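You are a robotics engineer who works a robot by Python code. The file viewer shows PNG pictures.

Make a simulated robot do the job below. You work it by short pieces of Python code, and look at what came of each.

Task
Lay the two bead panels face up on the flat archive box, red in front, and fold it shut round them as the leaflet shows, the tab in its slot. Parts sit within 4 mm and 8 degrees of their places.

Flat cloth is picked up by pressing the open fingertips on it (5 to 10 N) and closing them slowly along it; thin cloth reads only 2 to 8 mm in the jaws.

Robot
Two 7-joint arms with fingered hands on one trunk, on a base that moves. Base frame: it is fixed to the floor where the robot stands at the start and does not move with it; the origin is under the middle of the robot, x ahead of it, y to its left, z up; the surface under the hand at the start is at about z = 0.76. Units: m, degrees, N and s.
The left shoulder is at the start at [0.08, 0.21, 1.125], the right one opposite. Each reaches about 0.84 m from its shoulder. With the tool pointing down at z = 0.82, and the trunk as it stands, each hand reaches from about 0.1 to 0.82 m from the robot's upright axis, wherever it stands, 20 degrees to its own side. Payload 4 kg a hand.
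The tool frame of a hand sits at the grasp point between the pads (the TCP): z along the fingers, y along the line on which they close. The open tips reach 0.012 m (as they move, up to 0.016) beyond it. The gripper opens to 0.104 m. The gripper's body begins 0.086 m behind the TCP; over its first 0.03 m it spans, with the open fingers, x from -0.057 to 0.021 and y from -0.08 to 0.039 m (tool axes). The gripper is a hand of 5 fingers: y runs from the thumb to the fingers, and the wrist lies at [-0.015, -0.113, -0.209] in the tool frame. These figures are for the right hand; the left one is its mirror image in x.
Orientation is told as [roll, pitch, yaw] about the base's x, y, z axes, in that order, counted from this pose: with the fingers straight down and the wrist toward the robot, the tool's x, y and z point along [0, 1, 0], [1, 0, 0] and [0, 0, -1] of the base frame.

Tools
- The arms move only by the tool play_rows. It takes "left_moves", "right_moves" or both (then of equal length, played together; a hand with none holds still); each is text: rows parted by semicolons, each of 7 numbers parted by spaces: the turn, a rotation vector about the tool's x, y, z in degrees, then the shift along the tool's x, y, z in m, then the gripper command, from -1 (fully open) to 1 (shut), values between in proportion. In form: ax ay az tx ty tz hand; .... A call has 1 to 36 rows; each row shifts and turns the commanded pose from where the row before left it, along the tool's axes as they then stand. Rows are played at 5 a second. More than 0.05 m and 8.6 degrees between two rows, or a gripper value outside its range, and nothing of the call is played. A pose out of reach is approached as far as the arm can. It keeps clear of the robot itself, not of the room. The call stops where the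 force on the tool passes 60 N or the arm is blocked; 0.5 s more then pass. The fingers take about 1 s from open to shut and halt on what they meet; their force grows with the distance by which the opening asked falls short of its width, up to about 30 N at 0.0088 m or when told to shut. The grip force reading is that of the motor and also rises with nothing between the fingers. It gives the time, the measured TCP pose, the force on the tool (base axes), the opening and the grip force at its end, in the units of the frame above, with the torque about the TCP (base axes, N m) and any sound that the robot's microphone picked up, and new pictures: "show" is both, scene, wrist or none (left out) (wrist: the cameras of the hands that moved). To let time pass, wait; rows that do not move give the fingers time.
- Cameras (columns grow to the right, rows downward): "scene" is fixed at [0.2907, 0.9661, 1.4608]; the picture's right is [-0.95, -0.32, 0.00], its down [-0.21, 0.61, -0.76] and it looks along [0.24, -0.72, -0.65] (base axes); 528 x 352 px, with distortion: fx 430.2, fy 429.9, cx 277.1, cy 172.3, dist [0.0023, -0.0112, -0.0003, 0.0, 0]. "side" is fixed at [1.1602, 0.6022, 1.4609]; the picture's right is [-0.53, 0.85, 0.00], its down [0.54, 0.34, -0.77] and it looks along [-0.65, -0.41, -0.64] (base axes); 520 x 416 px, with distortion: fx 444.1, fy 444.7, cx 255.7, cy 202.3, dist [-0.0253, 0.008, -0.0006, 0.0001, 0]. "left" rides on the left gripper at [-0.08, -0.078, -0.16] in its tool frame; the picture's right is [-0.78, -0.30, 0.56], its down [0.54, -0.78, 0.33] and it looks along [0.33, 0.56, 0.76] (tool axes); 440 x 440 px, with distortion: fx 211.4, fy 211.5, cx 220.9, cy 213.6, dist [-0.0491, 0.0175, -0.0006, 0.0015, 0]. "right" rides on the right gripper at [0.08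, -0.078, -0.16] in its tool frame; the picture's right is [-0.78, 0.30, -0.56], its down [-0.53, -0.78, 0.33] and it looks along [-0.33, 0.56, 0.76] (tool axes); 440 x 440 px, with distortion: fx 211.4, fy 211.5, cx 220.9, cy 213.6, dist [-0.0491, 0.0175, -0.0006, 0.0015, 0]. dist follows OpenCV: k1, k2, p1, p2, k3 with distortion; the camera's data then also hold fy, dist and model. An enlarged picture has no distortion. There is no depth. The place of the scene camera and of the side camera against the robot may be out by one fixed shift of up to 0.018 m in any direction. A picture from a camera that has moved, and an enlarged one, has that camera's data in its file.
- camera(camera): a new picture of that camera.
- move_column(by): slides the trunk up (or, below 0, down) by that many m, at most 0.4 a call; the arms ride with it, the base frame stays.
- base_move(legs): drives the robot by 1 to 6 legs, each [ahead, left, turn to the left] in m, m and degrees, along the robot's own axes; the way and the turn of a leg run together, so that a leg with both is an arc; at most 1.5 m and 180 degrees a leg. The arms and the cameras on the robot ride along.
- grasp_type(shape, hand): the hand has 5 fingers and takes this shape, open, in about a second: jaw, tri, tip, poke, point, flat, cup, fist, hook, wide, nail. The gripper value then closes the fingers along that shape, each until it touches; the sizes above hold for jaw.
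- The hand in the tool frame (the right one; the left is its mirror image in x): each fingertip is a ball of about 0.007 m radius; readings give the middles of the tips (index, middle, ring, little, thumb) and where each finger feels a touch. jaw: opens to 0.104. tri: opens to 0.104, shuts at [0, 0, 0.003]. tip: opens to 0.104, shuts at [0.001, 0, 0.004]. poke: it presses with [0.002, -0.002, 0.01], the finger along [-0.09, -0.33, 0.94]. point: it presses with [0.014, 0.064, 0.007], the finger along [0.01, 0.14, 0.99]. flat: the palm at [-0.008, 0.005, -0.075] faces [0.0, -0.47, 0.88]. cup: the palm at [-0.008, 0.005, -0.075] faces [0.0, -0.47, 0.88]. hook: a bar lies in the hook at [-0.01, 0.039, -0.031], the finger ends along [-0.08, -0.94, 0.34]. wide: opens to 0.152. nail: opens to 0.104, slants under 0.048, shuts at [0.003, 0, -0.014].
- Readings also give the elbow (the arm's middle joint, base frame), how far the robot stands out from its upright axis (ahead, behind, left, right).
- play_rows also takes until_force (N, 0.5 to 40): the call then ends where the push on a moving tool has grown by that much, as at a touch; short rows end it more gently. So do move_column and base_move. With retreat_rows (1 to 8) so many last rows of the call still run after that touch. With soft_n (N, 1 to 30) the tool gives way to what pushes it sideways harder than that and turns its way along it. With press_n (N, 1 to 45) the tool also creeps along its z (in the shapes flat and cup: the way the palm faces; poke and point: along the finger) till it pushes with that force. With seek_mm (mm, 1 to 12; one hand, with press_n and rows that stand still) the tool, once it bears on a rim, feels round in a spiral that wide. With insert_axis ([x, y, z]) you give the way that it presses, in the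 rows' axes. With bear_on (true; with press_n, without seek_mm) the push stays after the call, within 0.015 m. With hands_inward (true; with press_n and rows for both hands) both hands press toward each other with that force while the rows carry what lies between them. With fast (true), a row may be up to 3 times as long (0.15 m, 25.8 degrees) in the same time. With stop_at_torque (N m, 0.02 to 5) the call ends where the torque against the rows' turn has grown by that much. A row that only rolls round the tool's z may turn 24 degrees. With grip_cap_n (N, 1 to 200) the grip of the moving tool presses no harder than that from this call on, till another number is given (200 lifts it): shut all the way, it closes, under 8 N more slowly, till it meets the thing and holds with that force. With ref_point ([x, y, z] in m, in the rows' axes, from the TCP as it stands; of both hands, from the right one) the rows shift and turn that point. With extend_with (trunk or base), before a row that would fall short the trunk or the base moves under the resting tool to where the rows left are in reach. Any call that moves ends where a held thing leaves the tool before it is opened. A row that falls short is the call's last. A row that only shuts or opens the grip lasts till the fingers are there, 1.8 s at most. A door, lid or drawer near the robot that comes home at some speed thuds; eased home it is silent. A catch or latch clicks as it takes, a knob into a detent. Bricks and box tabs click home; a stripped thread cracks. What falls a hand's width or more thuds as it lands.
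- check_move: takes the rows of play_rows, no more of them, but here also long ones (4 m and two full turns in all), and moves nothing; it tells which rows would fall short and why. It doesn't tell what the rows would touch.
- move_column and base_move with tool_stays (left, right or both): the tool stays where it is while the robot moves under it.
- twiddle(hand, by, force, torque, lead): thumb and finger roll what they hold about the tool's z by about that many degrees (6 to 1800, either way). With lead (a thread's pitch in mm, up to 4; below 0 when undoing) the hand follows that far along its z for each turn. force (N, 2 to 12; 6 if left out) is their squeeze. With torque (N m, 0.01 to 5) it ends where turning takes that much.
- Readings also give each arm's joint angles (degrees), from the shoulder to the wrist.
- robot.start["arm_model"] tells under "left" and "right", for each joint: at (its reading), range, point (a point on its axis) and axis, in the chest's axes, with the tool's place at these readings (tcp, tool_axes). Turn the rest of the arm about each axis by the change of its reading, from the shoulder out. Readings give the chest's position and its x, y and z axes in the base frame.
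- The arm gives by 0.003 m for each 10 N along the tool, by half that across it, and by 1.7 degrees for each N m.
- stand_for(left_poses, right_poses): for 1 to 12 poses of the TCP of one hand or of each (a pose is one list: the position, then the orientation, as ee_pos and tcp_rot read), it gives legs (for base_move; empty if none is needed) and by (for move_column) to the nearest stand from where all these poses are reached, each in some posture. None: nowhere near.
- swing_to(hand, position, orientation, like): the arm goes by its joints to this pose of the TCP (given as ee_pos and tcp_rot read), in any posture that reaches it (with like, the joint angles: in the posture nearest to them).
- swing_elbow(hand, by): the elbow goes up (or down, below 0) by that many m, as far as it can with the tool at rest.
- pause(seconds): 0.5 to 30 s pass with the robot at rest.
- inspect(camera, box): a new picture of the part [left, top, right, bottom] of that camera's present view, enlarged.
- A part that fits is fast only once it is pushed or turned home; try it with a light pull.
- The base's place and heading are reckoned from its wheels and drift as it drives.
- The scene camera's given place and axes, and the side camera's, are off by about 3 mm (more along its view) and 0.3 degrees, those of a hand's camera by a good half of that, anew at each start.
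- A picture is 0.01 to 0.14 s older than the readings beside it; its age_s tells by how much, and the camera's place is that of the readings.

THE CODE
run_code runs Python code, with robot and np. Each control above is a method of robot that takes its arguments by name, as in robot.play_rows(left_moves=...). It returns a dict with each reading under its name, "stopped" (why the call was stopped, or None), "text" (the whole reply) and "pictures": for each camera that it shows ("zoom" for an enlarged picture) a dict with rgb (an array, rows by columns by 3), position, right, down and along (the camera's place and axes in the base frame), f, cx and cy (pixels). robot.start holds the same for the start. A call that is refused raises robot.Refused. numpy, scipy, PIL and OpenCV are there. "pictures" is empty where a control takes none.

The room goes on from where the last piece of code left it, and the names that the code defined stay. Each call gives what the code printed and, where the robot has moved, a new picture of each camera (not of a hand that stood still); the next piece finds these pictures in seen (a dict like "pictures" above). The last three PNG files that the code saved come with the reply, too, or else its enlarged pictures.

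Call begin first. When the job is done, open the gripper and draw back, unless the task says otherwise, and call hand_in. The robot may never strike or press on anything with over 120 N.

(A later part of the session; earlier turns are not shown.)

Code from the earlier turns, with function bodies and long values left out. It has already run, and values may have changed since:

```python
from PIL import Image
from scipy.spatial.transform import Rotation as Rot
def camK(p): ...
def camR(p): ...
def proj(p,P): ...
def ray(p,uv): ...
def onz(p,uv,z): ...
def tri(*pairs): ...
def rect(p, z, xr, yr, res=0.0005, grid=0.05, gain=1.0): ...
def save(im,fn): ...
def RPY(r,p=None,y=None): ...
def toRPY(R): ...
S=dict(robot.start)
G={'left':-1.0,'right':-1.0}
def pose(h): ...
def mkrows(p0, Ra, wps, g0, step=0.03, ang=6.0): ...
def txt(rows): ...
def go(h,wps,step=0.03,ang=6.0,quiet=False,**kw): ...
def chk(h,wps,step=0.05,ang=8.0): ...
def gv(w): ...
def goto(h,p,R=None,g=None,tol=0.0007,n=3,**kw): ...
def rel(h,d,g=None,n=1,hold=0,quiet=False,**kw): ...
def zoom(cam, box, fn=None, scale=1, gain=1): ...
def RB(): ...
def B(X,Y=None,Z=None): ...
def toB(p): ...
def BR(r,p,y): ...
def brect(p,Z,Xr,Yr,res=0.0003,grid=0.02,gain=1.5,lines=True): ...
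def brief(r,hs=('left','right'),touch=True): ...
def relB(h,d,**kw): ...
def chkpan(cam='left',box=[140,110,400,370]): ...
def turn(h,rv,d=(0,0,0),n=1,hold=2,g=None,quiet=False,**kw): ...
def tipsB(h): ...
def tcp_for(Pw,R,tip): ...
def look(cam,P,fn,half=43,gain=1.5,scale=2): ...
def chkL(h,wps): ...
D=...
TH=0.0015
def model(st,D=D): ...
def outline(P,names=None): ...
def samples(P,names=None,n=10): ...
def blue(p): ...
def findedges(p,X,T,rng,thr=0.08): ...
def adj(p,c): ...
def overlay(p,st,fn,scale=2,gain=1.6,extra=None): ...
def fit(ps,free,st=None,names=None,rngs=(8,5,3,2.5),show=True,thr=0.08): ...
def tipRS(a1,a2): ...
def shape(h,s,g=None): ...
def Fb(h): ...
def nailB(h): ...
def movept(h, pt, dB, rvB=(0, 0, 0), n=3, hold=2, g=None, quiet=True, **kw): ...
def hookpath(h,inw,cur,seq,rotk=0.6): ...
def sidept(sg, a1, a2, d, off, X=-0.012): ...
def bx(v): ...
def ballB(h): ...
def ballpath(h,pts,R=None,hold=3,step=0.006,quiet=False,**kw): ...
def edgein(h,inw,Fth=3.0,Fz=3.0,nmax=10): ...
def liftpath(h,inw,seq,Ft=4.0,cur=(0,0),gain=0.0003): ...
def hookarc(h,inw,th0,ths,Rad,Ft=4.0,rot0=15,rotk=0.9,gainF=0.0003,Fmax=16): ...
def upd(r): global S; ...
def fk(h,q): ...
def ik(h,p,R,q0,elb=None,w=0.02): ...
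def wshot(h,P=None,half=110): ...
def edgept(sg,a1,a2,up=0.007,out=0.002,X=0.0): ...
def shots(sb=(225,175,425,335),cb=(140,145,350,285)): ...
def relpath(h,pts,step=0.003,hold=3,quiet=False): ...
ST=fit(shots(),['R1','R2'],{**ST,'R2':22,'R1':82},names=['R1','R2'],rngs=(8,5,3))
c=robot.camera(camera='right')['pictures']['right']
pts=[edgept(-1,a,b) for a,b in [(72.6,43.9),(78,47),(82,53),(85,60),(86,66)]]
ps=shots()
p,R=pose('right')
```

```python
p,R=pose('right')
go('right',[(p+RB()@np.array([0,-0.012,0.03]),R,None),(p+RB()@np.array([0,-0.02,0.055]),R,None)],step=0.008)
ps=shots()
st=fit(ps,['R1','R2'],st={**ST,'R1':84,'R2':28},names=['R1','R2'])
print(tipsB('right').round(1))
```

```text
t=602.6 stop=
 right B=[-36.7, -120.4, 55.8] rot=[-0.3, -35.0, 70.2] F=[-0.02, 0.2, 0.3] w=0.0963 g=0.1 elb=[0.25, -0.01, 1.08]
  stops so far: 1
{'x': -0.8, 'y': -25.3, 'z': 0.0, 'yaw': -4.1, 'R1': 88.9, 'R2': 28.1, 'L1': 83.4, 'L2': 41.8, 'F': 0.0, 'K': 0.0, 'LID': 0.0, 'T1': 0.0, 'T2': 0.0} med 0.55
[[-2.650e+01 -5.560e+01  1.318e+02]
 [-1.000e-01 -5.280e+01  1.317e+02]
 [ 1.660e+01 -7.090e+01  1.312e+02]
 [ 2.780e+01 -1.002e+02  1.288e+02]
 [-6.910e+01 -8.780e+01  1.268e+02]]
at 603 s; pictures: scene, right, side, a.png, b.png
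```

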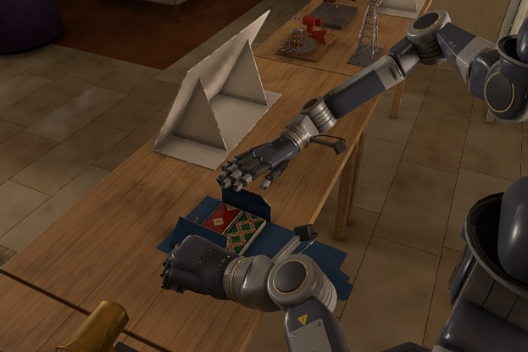

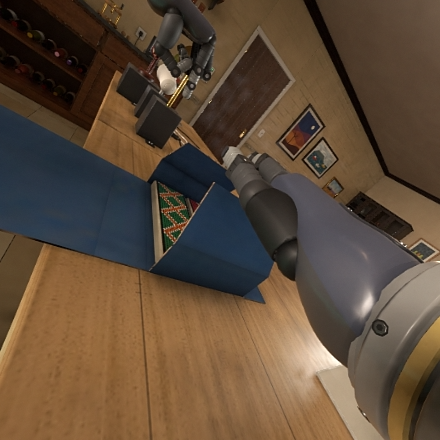

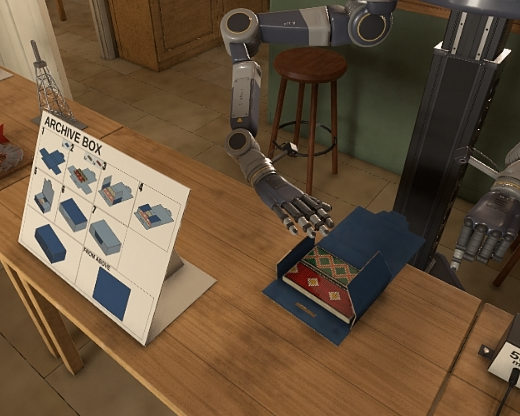

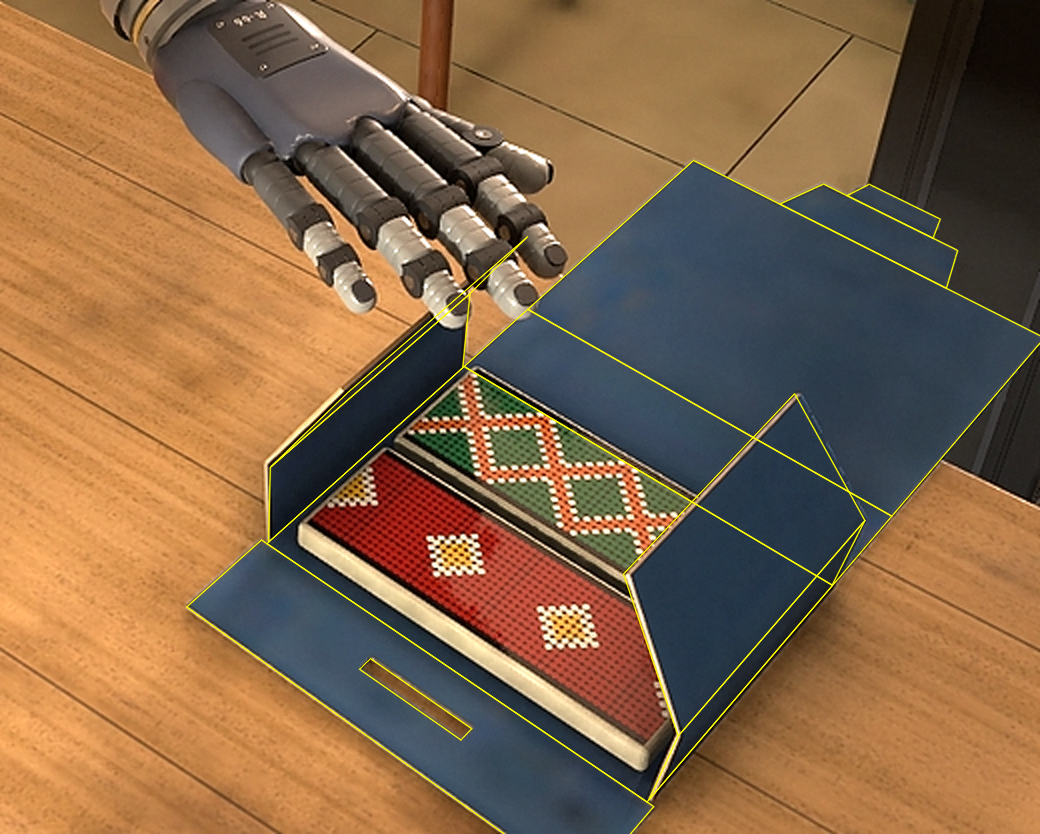

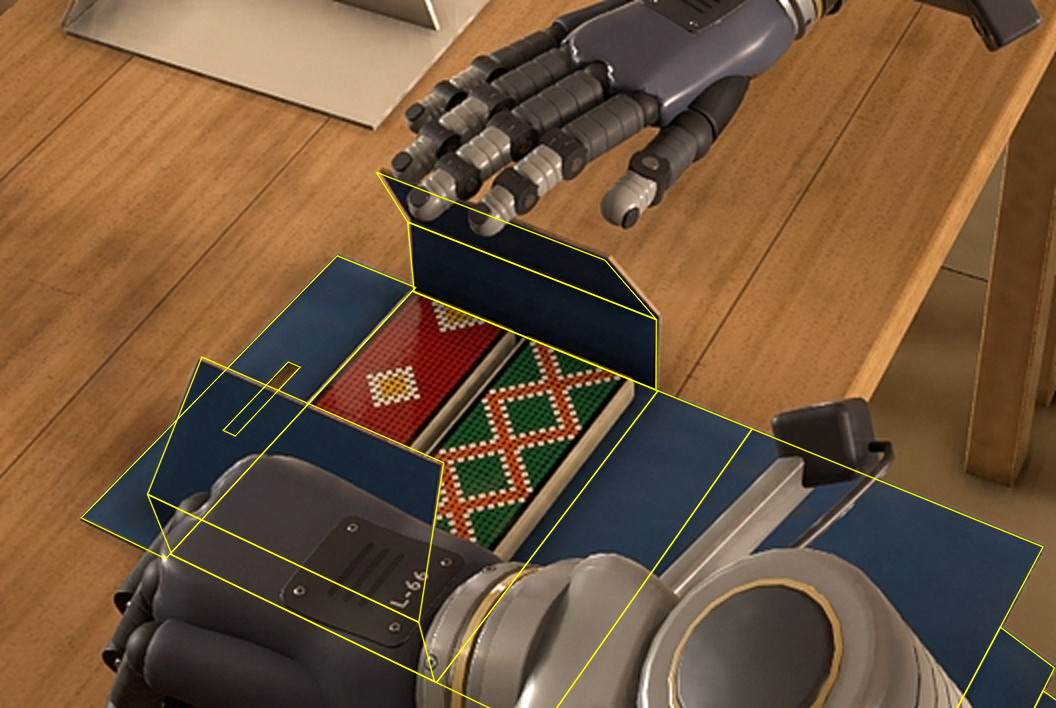

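```python
ST.update(R1=88.9,R2=28.1)
EP={'right':np.array([0.0005,0.080,-0.0245]),'left':np.array([-0.0005,0.080,-0.0245])}
def bxdir(v): return bx(v)-bx([0,0,0])
def tiltR(R0,sg,t): return Rot.from_rotvec(bxdir([1,0,0])*np.radians(sg*t)).as_matrix()@R0
def flatpath(h,sg,R0,seq,X=-0.005,hold=3,step=0.004):
    wps=[]
    for a,b,t,up in seq:
        R=tiltR(R0,sg,t); P=sidept(sg,a,b,D['sf'],0.001,X)+[0,0,up]
        wps.append((tcp_for(P,R,EP[h]),R,None))
    p,R=pose(h); rows=mkrows(p,R,wps,G[h],step,3)+[[0]*6+[G[h]]]*hold
    for i in range(0,len(rows),36):
        r=upd(robot.play_rows(**{h+'_moves':txt(rows[i:i+36])}))
        if r['stopped']: break
    brief(r,(h,)); return r
R0r=BR(0,-35,70)
Rt=tiltR(R0r,-1,38); chk('right',[(tcp_for(sidept(-1,90,95,D['sf'],0.001,-0.005),Rt,EP['right']),Rt,None)])
flatpath('right',-1,R0r,[(89,28,8,0.012),(89,28,8,0.003)])
flatpath('right',-1,R0r,[(88,36,12,0),(88,45,17,0),(88,60,25,0)])
ps=shots()
st=fit(ps,['R1','R2'],st={**ST,'R1':88,'R2':60},names=['R1','R2'])
print(tipsB('right').round(1))
```

```text
every row is in reach
right fingertips at the last pose, as now bent (base frame): [[0.576, 0.407, 0.798], [0.602, 0.407, 0.795], [0.618, 0.391, 0.804], [0.628, 0.364, 0.82], [0.532, 0.385, 0.816]]
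t=605.3 stop=
 right B=[-29.2, -143.0, 42.3] rot=[-2.3, -27.2, 71.2] F=[-0.04, 0.12, 0.04] w=0.0963 g=0.0 elb=[0.26, -0.01, 1.11]
  stops so far: 1
t=607.4 stop=
 right B=[-27.0, -136.7, 40.1] rot=[-6.8, -11.1, 72.9] F=[0.07, 0.53, 0.4] w=0.0963 g=0.0 elb=[0.31, 0.04, 1.19]
   touch(B) [None, None, [21.1, -73.6, 89.8], None, [-62.7, -72.5, 84.5]]
  stops so far: 1
{'x': -0.8, 'y': -25.3, 'z': 0.0, 'yaw': -4.1, 'R1': 98.7, 'R2': 35.5, 'L1': 83.4, 'L2': 41.8, 'F': 0.0, 'K': 0.0, 'LID': 0.0, 'T1': 0.0, 'T2': 0.0} med 1.42
[[-14.9 -46.4  82. ]
 [ 11.4 -43.9  79.8]
 [ 27.6 -58.   85.9]
 [ 39.6 -88.4  96. ]
 [-57.4 -77.4  92.1]]
at 607 s; pictures: scene, right, side, a.png, b.png
```

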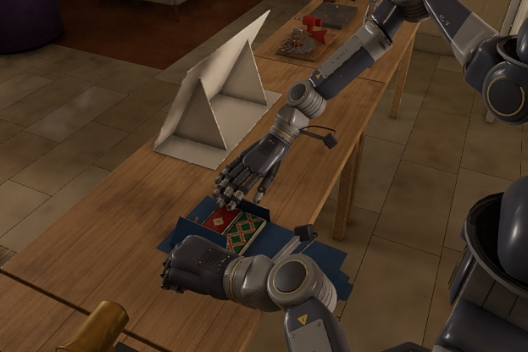

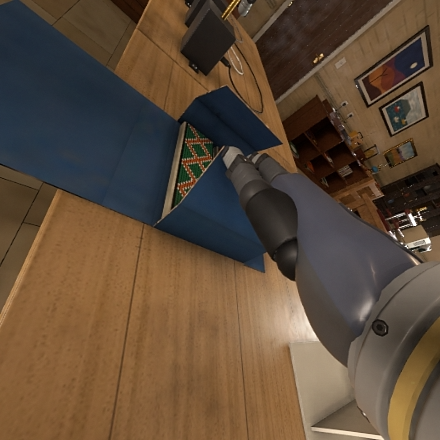

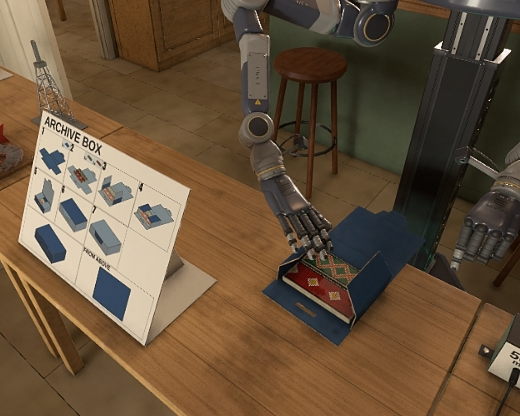

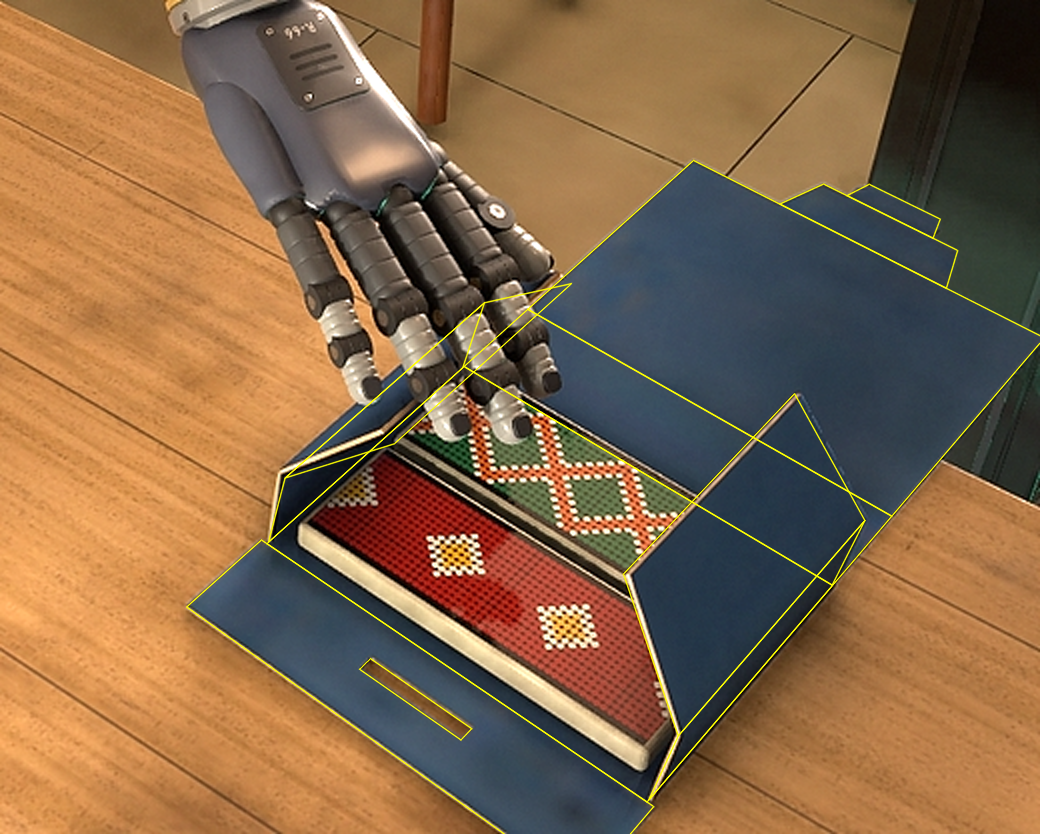

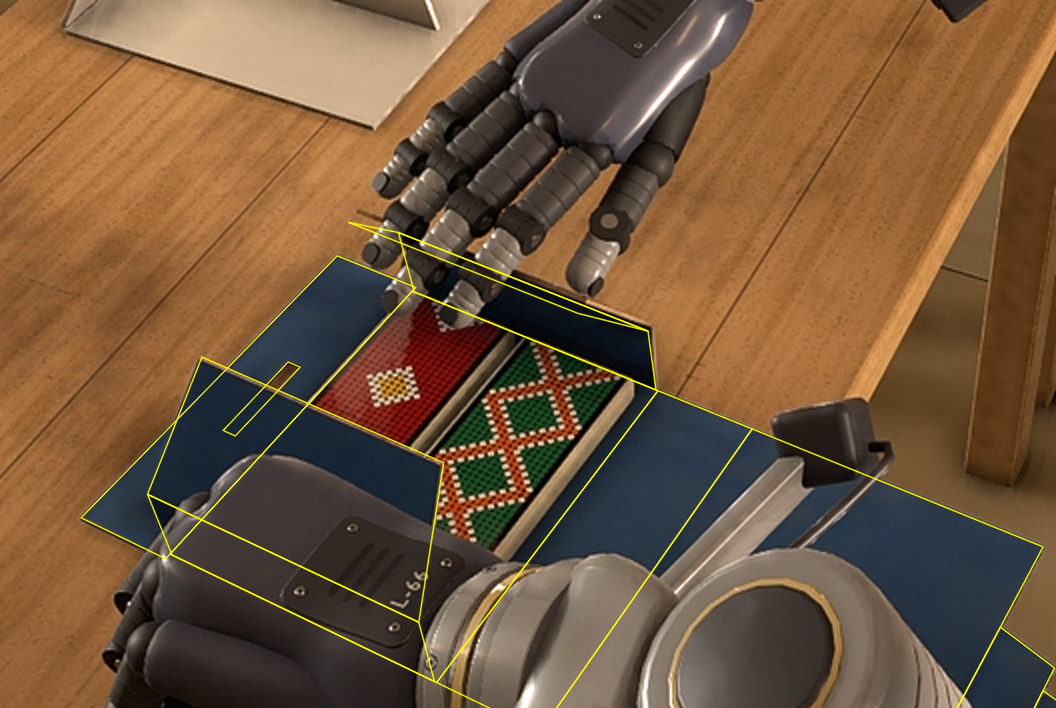

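```python
def tobx(P): 
    q=toB(P)-[ST['x'],ST['y'],0]; return q@Rot.from_euler('z',ST['yaw'],degrees=True).as_matrix()
def angs(P,sg):
    q=tobx(P); i=D['b']-sg*q[1]; z=q[2]-TH; r=np.hypot(i,z)
    a2=np.degrees(np.arccos(np.clip((r*r-D['sw']**2-D['sf']**2)/(2*D['sw']*D['sf']),-1,1)))
    a1=90+np.degrees(np.arctan2(i,z))-np.degrees(np.arcsin(D['sf']*np.sin(np.radians(a2))/r))
    return round(a1,1),round(a2,1)
Pe=B(0.0211,-0.0736,0.0898); print(angs(Pe,-1), tobx(Pe))
p,R=pose('right'); Pe0=Pe+bxdir([-0.005-tobx(Pe)[0],0,0]); EP['right']=R.T@(Pe0-p); print(EP['right'])
a,b=angs(Pe,-1)
flatpath('right',-1,R0r,[(a,b,25,0.003)],X=-0.020,hold=1)
flatpath('right',-1,R0r,[(90,48,25,0),(88,58,26,0),(88,70,28,0)],X=-0.020)
ps=shots()
st=fit(ps,['R1','R2'],st={**ST,'R1':88,'R2':70},names=['R1','R2'])
print(tipsB('right').round(1))
```

```text
(np.float64(90.4), np.float64(41.8)) [ 0.02526618 -0.04660211  0.0898    ]
[-0.00208644  0.07594685 -0.03575175]
t=608.6 stop=
 right B=[-40.6, -133.6, 42.7] rot=[-7.0, -10.7, 72.6] F=[-0.13, -0.72, -0.5] w=0.0963 g=0.0 elb=[0.3, 0.03, 1.19]
  stops so far: 1
t=610.9 stop=
 right B=[-41.8, -127.7, 25.6] rot=[-7.4, -8.1, 72.9] F=[-0.04, 1.16, 1.6] w=0.0963 g=0.0 elb=[0.31, 0.05, 1.19]
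   touch(B) [None, None, [4.8, -70.7, 69.6], None, None]
  stops so far: 1
{'x': -0.8, 'y': -25.3, 'z': 0.0, 'yaw': -4.1, 'R1': 74.2, 'R2': 84.4, 'L1': 83.4, 'L2': 41.8, 'F': 0.0, 'K': 0.0, 'LID': 0.0, 'T1': 0.0, 'T2': 0.0} med 0.64
[[-28.  -36.6  61.3]
 [ -3.2 -32.9  60.1]
 [ 13.6 -49.9  64.6]
 [ 25.1 -76.5  78.5]
 [-72.  -65.7  74.6]]
at 611 s; pictures: scene, right, side, a.png, b.png
```

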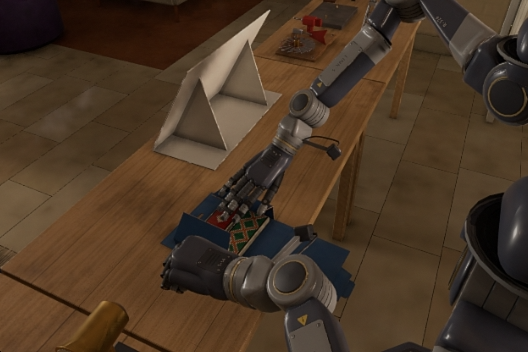

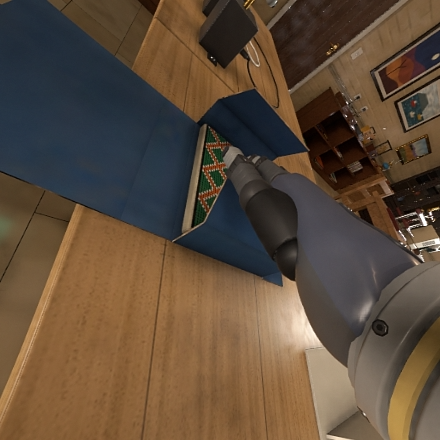

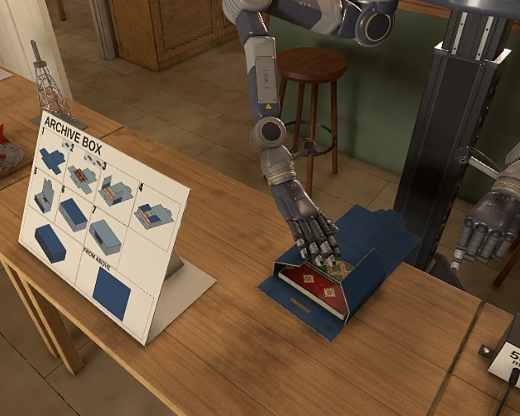

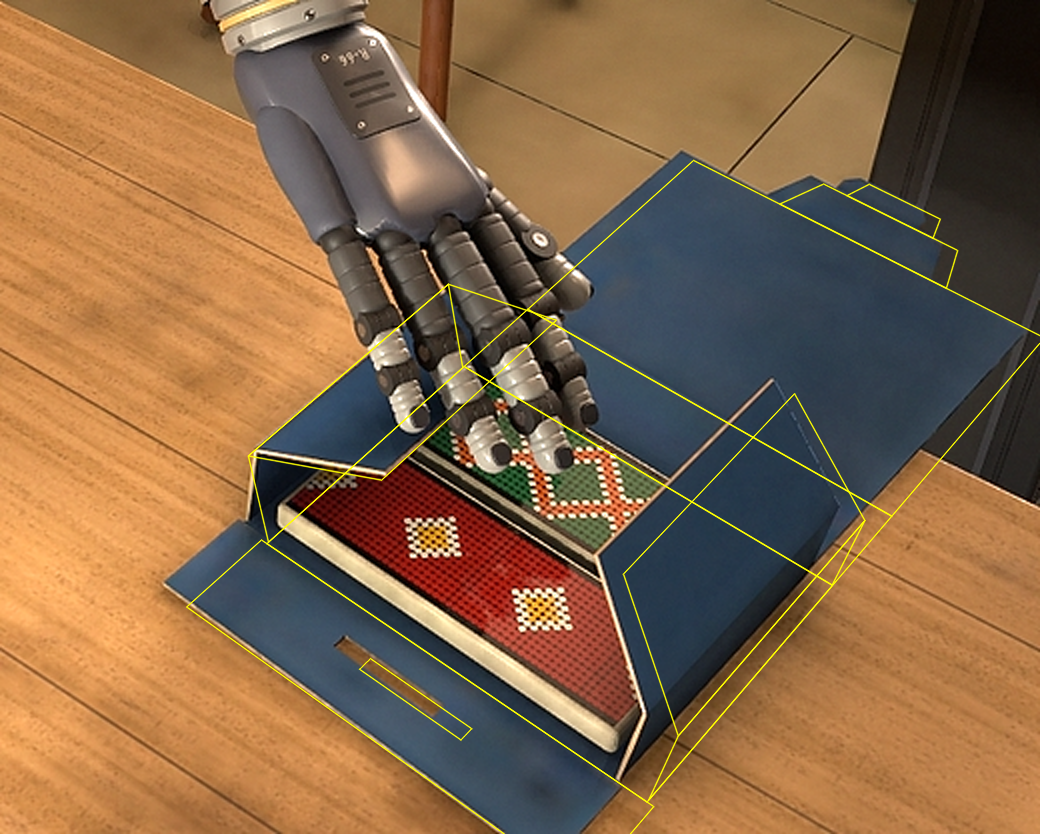

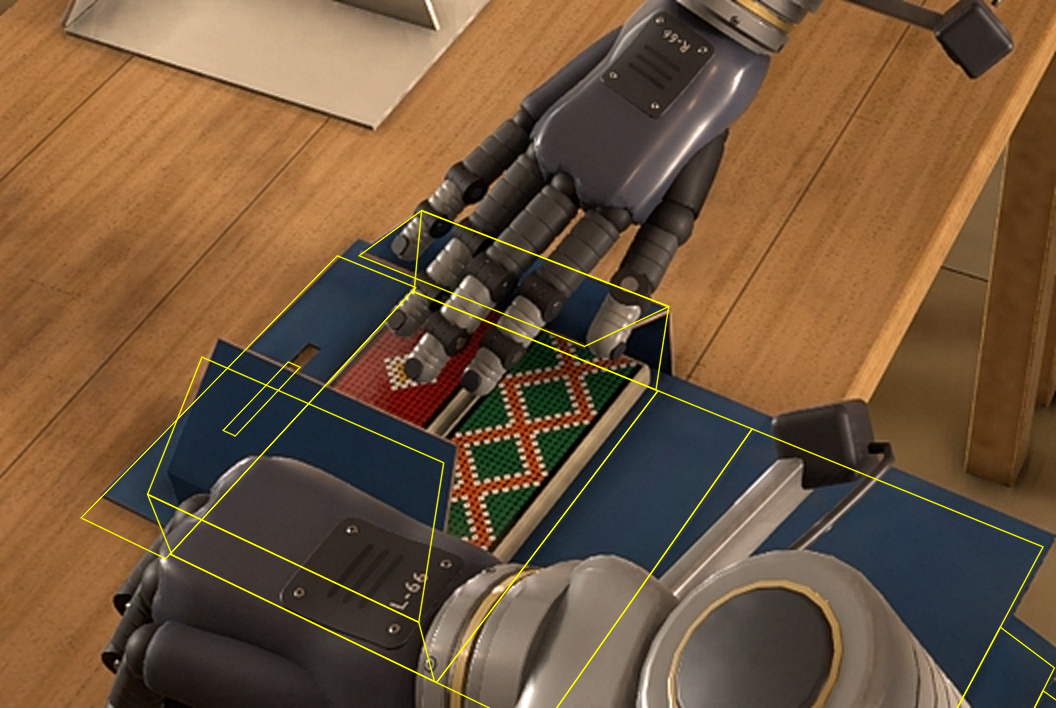

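```python
st=fit(ps,['x','y','yaw'],st={**ST,'y':-0.039,'R1':100,'R2':60},names=['F','slot','LID','T1','T2','L1','L2'],show=False,rngs=(12,8,5,3,2.5))
st=fit(ps,['R1','R2'],st=st,names=['R1','R2'])
ST.update(st)
print(angs(B(0.0048,-0.0707,0.0696),-1))
print(toB(pose('left')[0]),ballB('left'))
```

```text
{'x': -2.7, 'y': -37.2, 'z': 0.0, 'yaw': -5.1, 'R1': 100, 'R2': 60, 'L1': 83.4, 'L2': 41.8, 'F': 0.0, 'K': 0.0, 'LID': 0.0, 'T1': 0.0, 'T2': 0.0} med 0.4
{'x': -2.7, 'y': -37.2, 'z': 0.0, 'yaw': -5.1, 'R1': 99.4, 'R2': 55.4, 'L1': 83.4, 'L2': 41.8, 'F': 0.0, 'K': 0.0, 'LID': 0.0, 'T1': 0.0, 'T2': 0.0} med 0.97
(np.float64(89.5), np.float64(66.4))
[-0.05935286  0.17106904  0.1407    ] [-58.74329377 167.83366549 137.69321596]
at 611 s; pictures: a.png, b.png
```

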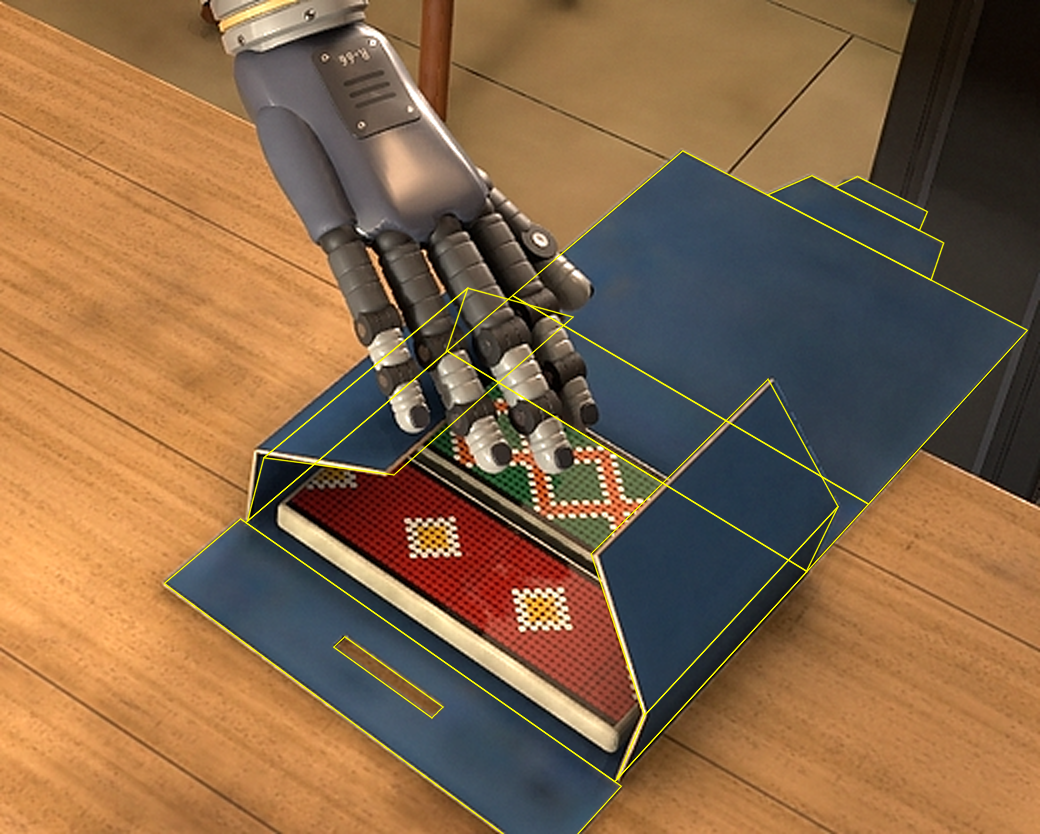

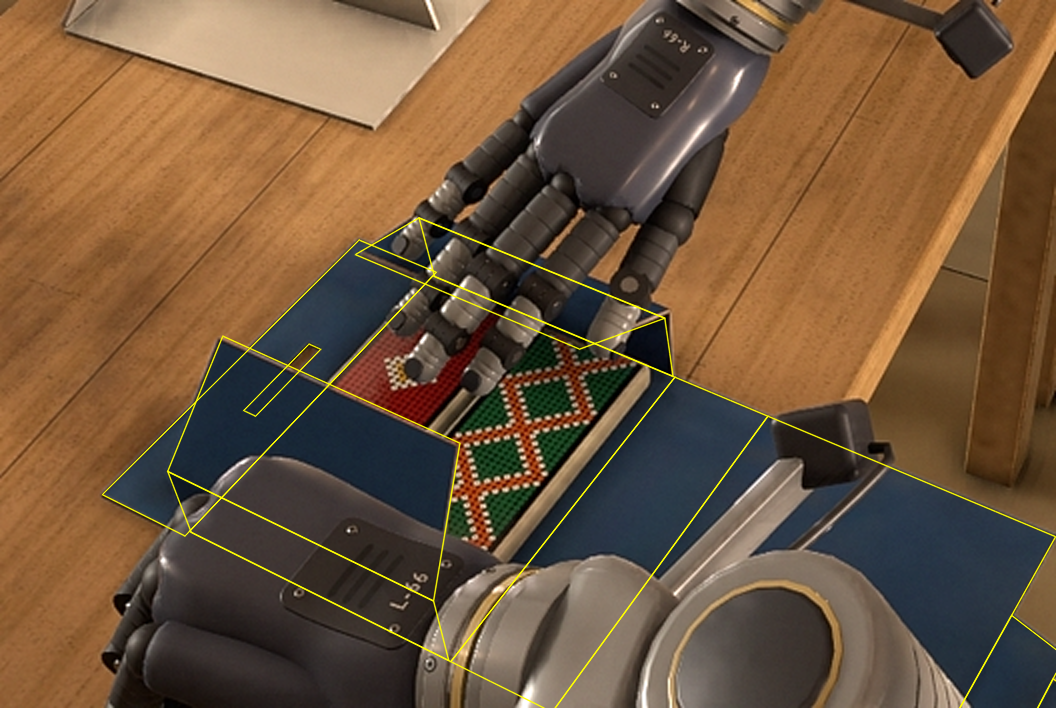

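```python
ST.update(R1=96,R2=59)
Rl=BR(0,-30,-5)
P=bx([-0.098,0.045,0.009])
r=ballpath('left',[B(-0.135,0.165,0.12),P+bxdir([-0.02,0,0.07]),P+[0,0,0.012]],Rl,step=0.02)
r=relB('left',[0,0,-0.014],n=7,hold=0,until_force=3,quiet=True)
r=upd(robot.play_rows(left_moves=txt([[0]*6+[G['left']]]*8),press_n=14,bear_on=True,insert_axis=list(pose('left')[1].T@np.array([0,0,-1.]))))
brief(r); print(ballB('left'))
```

```text
t=615.4 stop=
 left B=[-97.2, 20.1, 21.6] rot=[0.0, -29.9, -5.0] F=[-0.06, -0.09, -0.3] w=0.0001 g=0.1 elb=[0.23, 0.81, 0.88]
  stops so far: 1
   ball [-96.7  16.9  18.6]
t=619.4 stop=
 left B=[-99.4, 19.8, 8.8] rot=[-0.1, -30.4, -4.8] F=[-3.03, 1.36, 12.35] w=0.0001 g=0.0 elb=[0.23, 0.81, 0.87]
   touch(B) [[-92.5, 14.7, 1.7], None, None, None, None]
 right B=[-44.1, -127.0, 23.2] rot=[-7.3, -8.1, 72.8] F=[0.05, 0.16, 0.83] w=0.0963 g=0.1 elb=[0.32, 0.05, 1.19]
   touch(B) [None, None, [2.3, -67.3, 73.2], None, None]
  left_still pressing with: 14
  stops so far: 1
[-95.23509963  17.63886407   7.1651631 ]
at 619 s; pictures: scene, left, side
```

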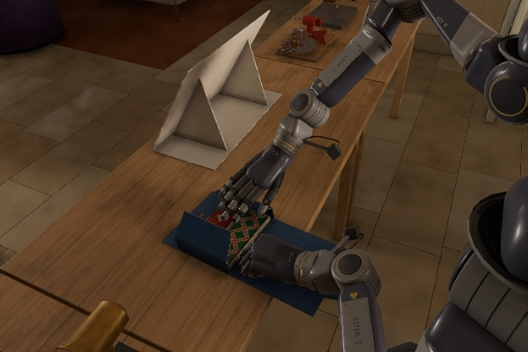

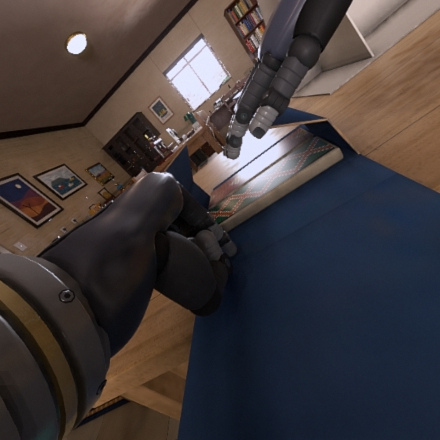

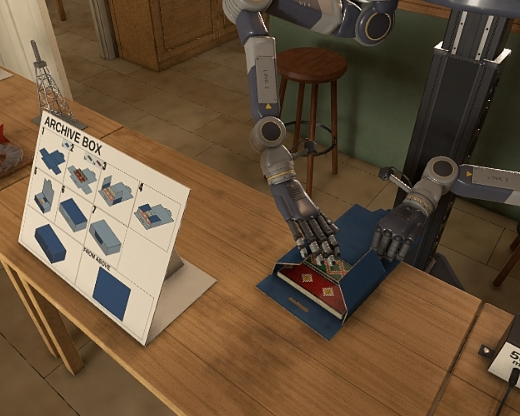

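```python
def allfit(sideR=True,names=None,free=None,st=None,wr=None):
    ps=shots(sb=(210,170,420,338),cb=(140,145,350,285))
    s=dict(ST if st is None else st)
    s=fit(ps,['x','y','yaw'],st=s,names=names or ['F','slot','LID','T1','T2','K'],show=False)
    if wr: ps.append(wshot(wr,half=100))
    s=fit(ps,free or ['R1','R2','L1','L2'],st=s,names=free or ['R1','R2','L1','L2'])
    return s
st=allfit(wr='left',free=['R1','R2']); ST.update(st)
Pe=B(0.0023,-0.0673,0.0732); print(angs(Pe,-1))
```

```text
{'x': -2.6, 'y': -40.5, 'z': 0.0, 'yaw': -5.4, 'R1': 96, 'R2': 59, 'L1': 83.4, 'L2': 41.8, 'F': 0.0, 'K': 0.0, 'LID': 0.0, 'T1': 0.0, 'T2': 0.0} med 0.38
{'x': -2.6, 'y': -40.5, 'z': 0.0, 'yaw': -5.4, 'R1': 101.2, 'R2': 48.4, 'L1': 83.4, 'L2': 41.8, 'F': 0.0, 'K': 0.0, 'LID': 0.0, 'T1': 0.0, 'T2': 0.0} med 0.47
(np.float64(101.1), np.float64(50.2))
at 619 s; pictures: a.png, b.png, c.png
```

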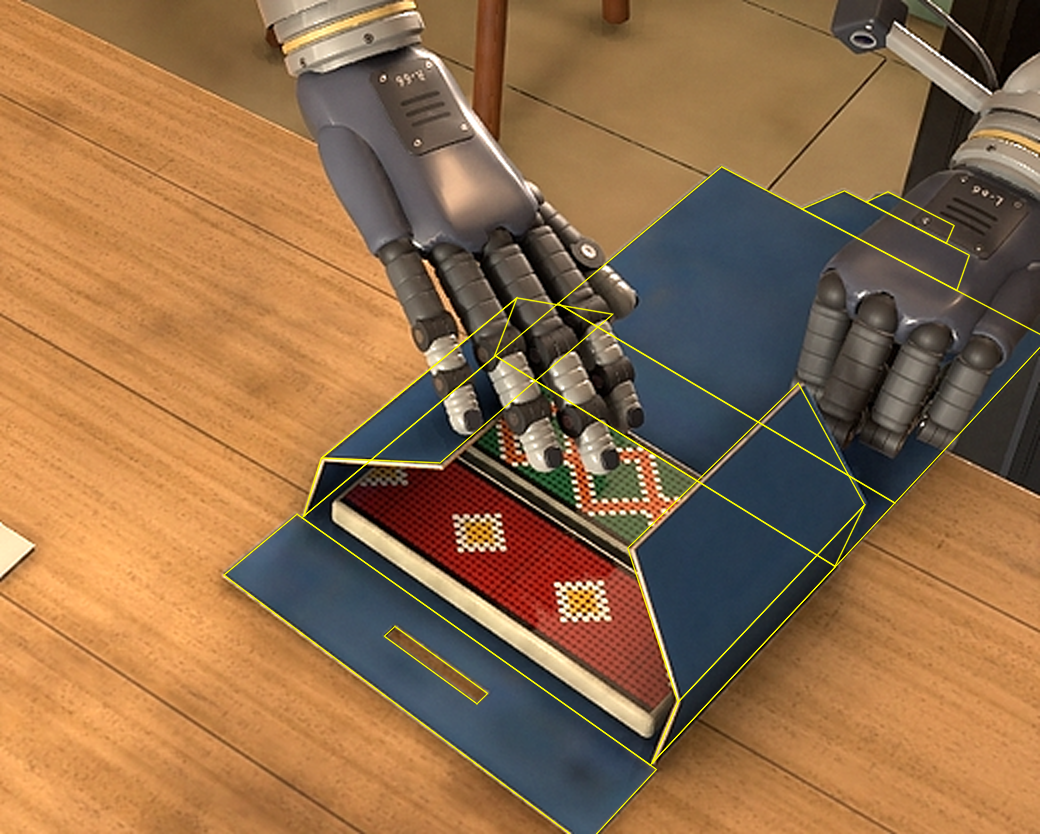

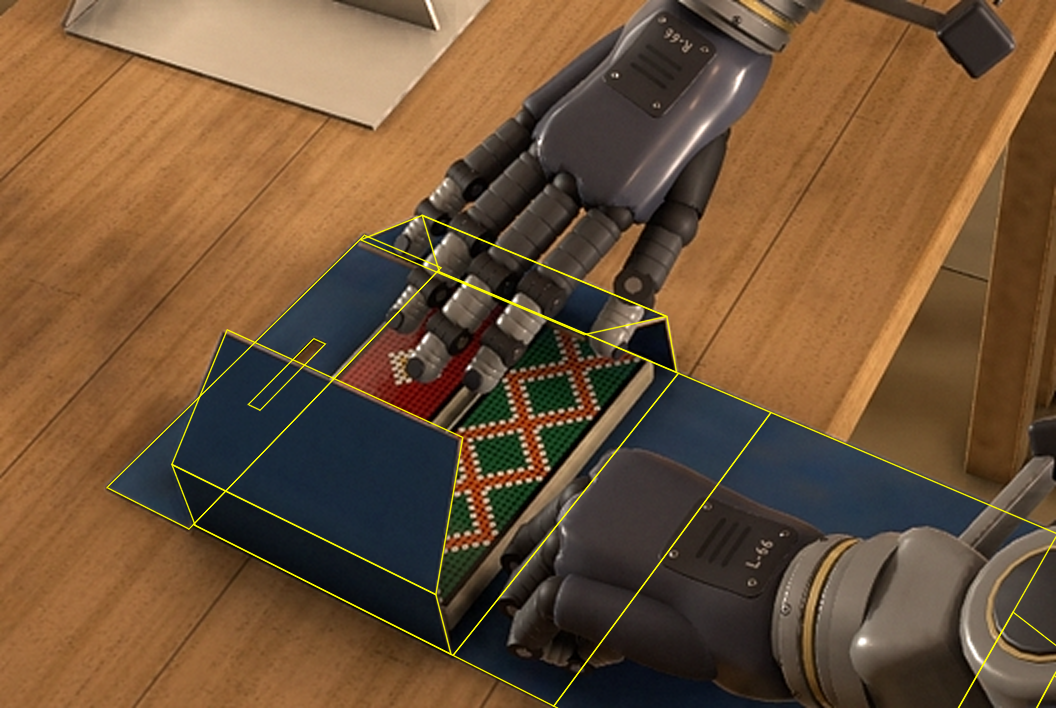

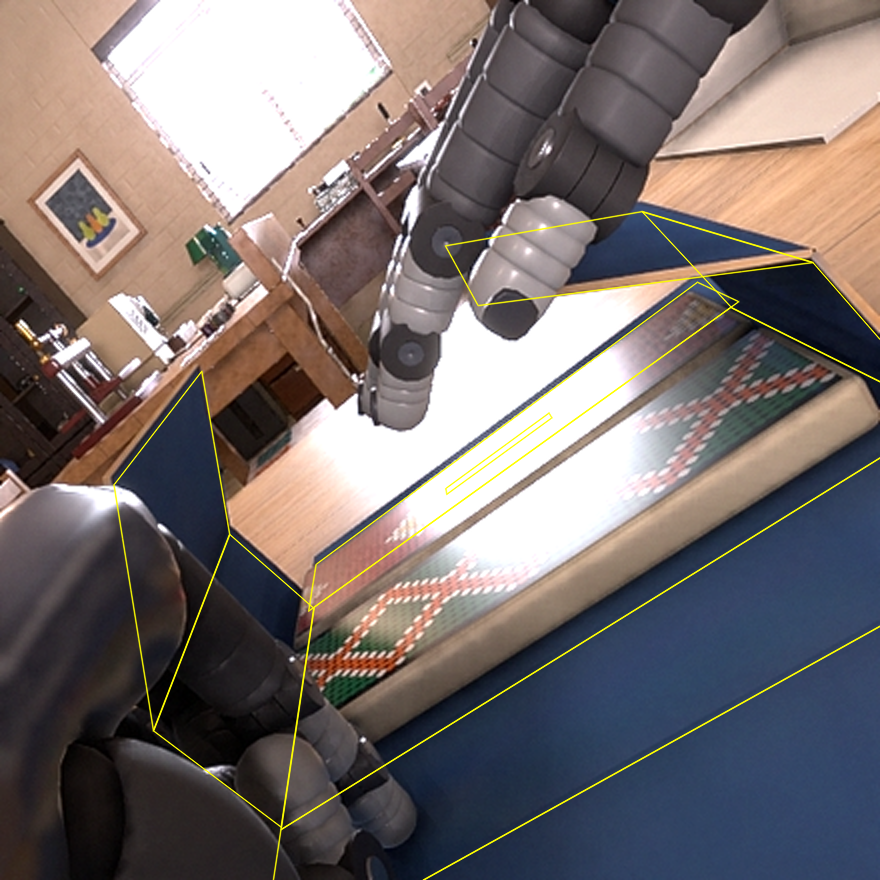

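```python
def setEP(h,sg,a,b,X):
    p,R=pose(h); EP[h]=R.T@(sidept(sg,a,b,D['sf'],0.001,X)-p); print('EP',EP[h].round(4))
def touchB(h):
    for k in S:
        if h in k and 'touch' in k: return k,S[k]
setEP('right',-1,101,49,-0.018)
flatpath('right',-1,R0r,[(95,60,28,0),(90,74,28,0),(88,88,28,0)],X=-0.018,step=0.003)
st=allfit(wr='left',free=['R1','R2'],st={**ST,'R1':90,'R2':85}); ST.update(st)
print(tipsB('right').round(1),touchB('right'))
```

```text
EP [-0.0074  0.071  -0.0419]
t=622.4 stop=
 right B=[-44.3, -128.6, -1.2] rot=[-6.7, -7.5, 72.6] F=[-0.33, 1.27, 0.98] w=0.0963 g=0.0 elb=[0.32, 0.05, 1.17]
   touch(B) [None, None, [5.6, -65.0, 45.0], None, [-65.9, -69.1, 45.6]]
  left_still pressing with: 14
  stops so far: 1
{'x': -2.6, 'y': -40.6, 'z': 0.0, 'yaw': -5.5, 'R1': 90, 'R2': 85, 'L1': 83.4, 'L2': 41.8, 'F': 0.0, 'K': 0.0, 'LID': 0.0, 'T1': 0.0, 'T2': 0.0} med 0.37
{'x': -2.6, 'y': -40.6, 'z': 0.0, 'yaw': -5.5, 'R1': 100.6, 'R2': 73.8, 'L1': 83.4, 'L2': 41.8, 'F': 0.0, 'K': 0.0, 'LID': 0.0, 'T1': 0.0, 'T2': 0.0} med 1.36
[[-29.4 -36.7  34.5]
 [ -4.7 -33.8  32.2]
 [ 11.1 -49.7  38.5]
 [ 24.  -76.8  51.7]
 [-72.4 -66.7  47.7]] ('right_touch', [None, None, [-0.0325, 0.081, -0.0324], None, [0.0335, 0.056, -0.044]])
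at 622 s; pictures: scene, right, side, a.png, b.png, c.png
```

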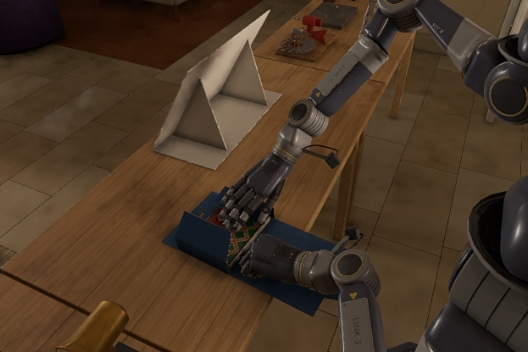

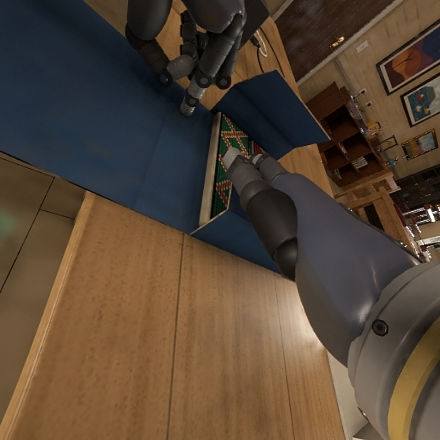

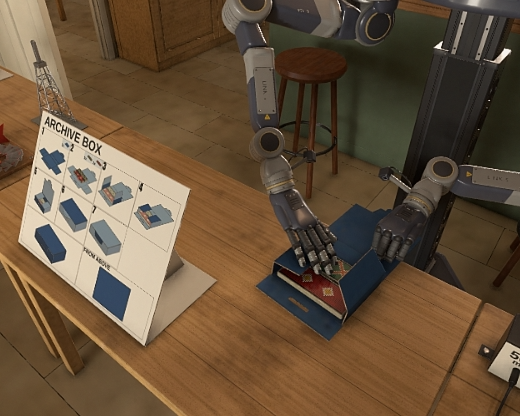

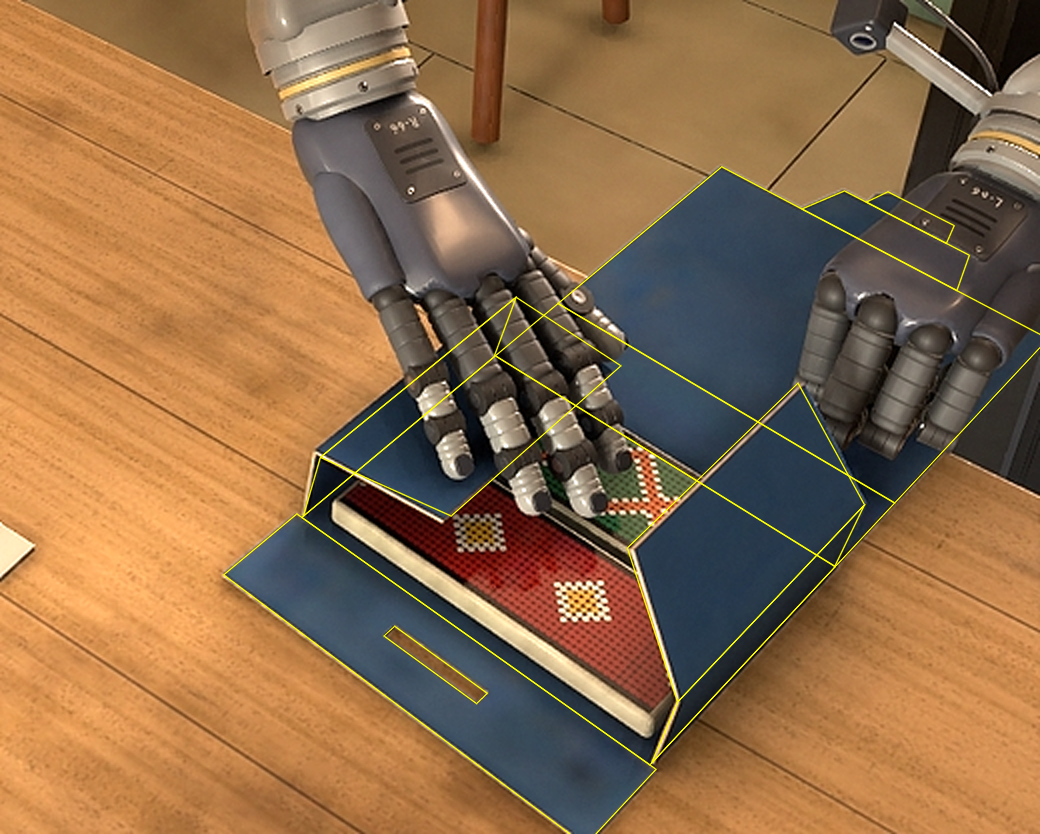

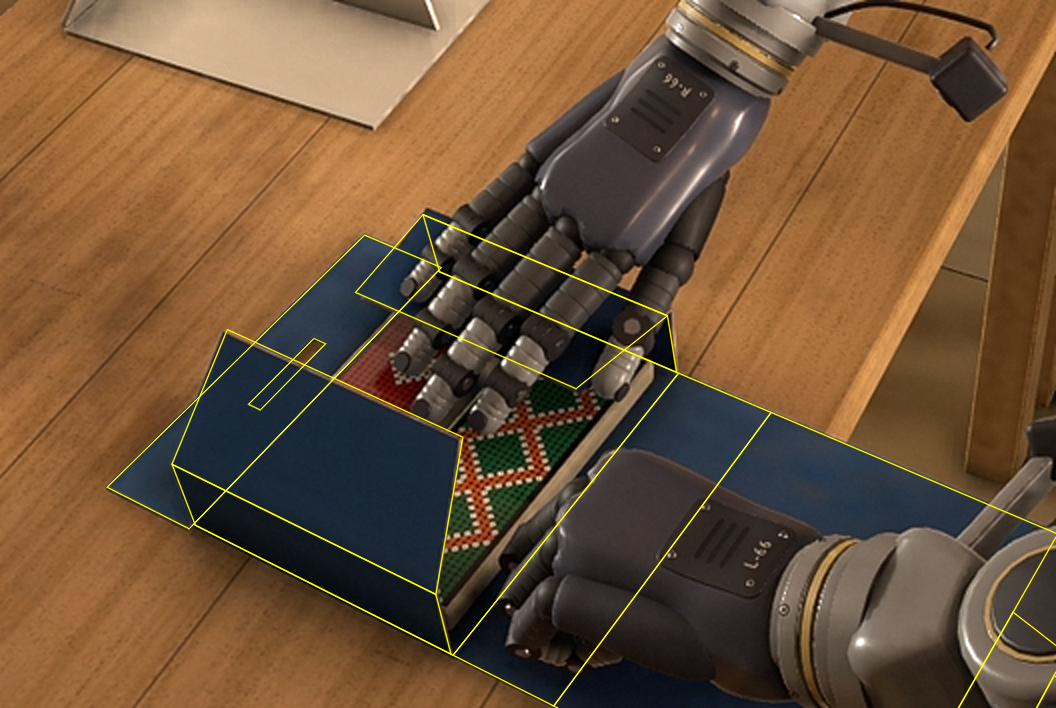

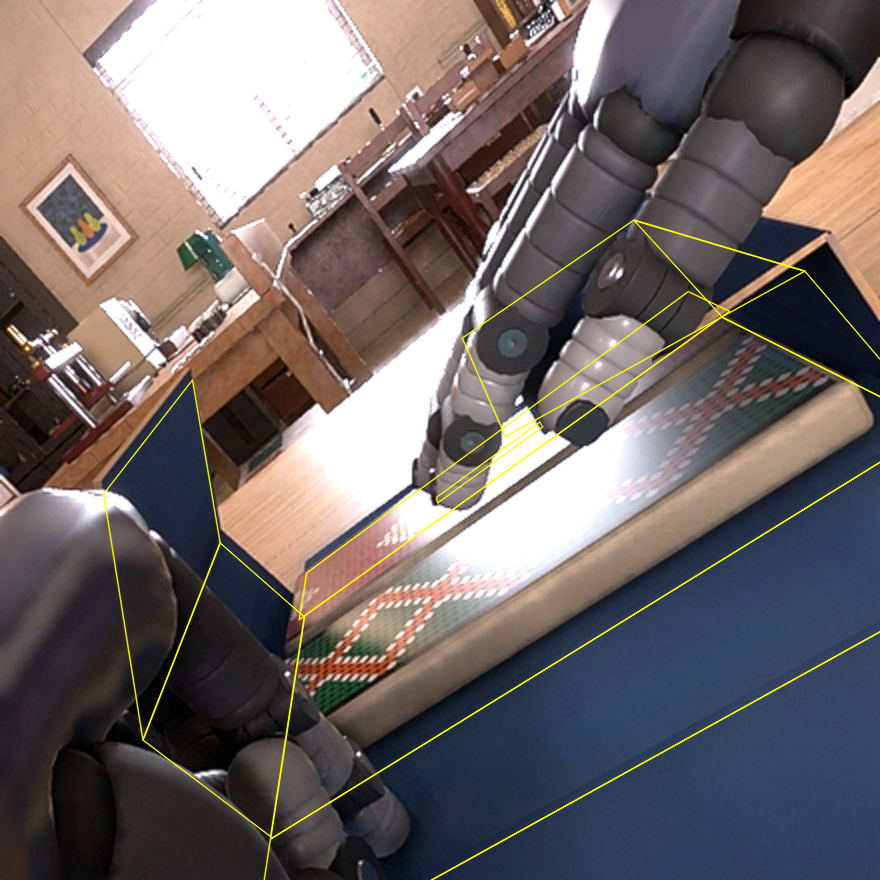

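```python
ST.update(R1=93,R2=86)
p,R=pose('right')
relpath('right',[p,p+bxdir([-0.009,-0.004,0]),p+bxdir([-0.011,-0.018,-0.001])],step=0.003)
print(tipsB('right').round(1))
ps=shots(sb=(210,170,420,338)); st=fit(ps,['R1','R2'],st={**ST,'R1':86,'R2':102},names=['R1','R2'])
w=wshot('left',half=100); save(w['rgb'],'c.png') if False else Image.fromarray(w['rgb']).save('c.png')
```

```text
t=626.0 stop=
 right B=[-54.3, -144.6, -2.8] rot=[-6.7, -7.6, 72.6] F=[0.2, 0.93, 0.73] w=0.0000 g=0.1 elb=[0.31, 0.03, 1.17]
   touch(B) [None, None, [-2.6, -74.6, 37.6], None, None]
  left_still pressing with: 14
  stops so far: 1
   ball [-40.6 -52.3  33.3]
[[-40.6 -52.3  33.3]
 [-14.7 -49.9  30.7]
 [  2.  -64.7  37.3]
 [ 14.4 -92.4  50.2]
 [-82.4 -82.8  46.2]]
{'x': -2.6, 'y': -40.6, 'z': 0.0, 'yaw': -5.5, 'R1': 85.6, 'R2': 96.7, 'L1': 83.4, 'L2': 41.8, 'F': 0.0, 'K': 0.0, 'LID': 0.0, 'T1': 0.0, 'T2': 0.0} med 1.44
at 626 s; pictures: scene, right, side, a.png, b.png, c.png
```

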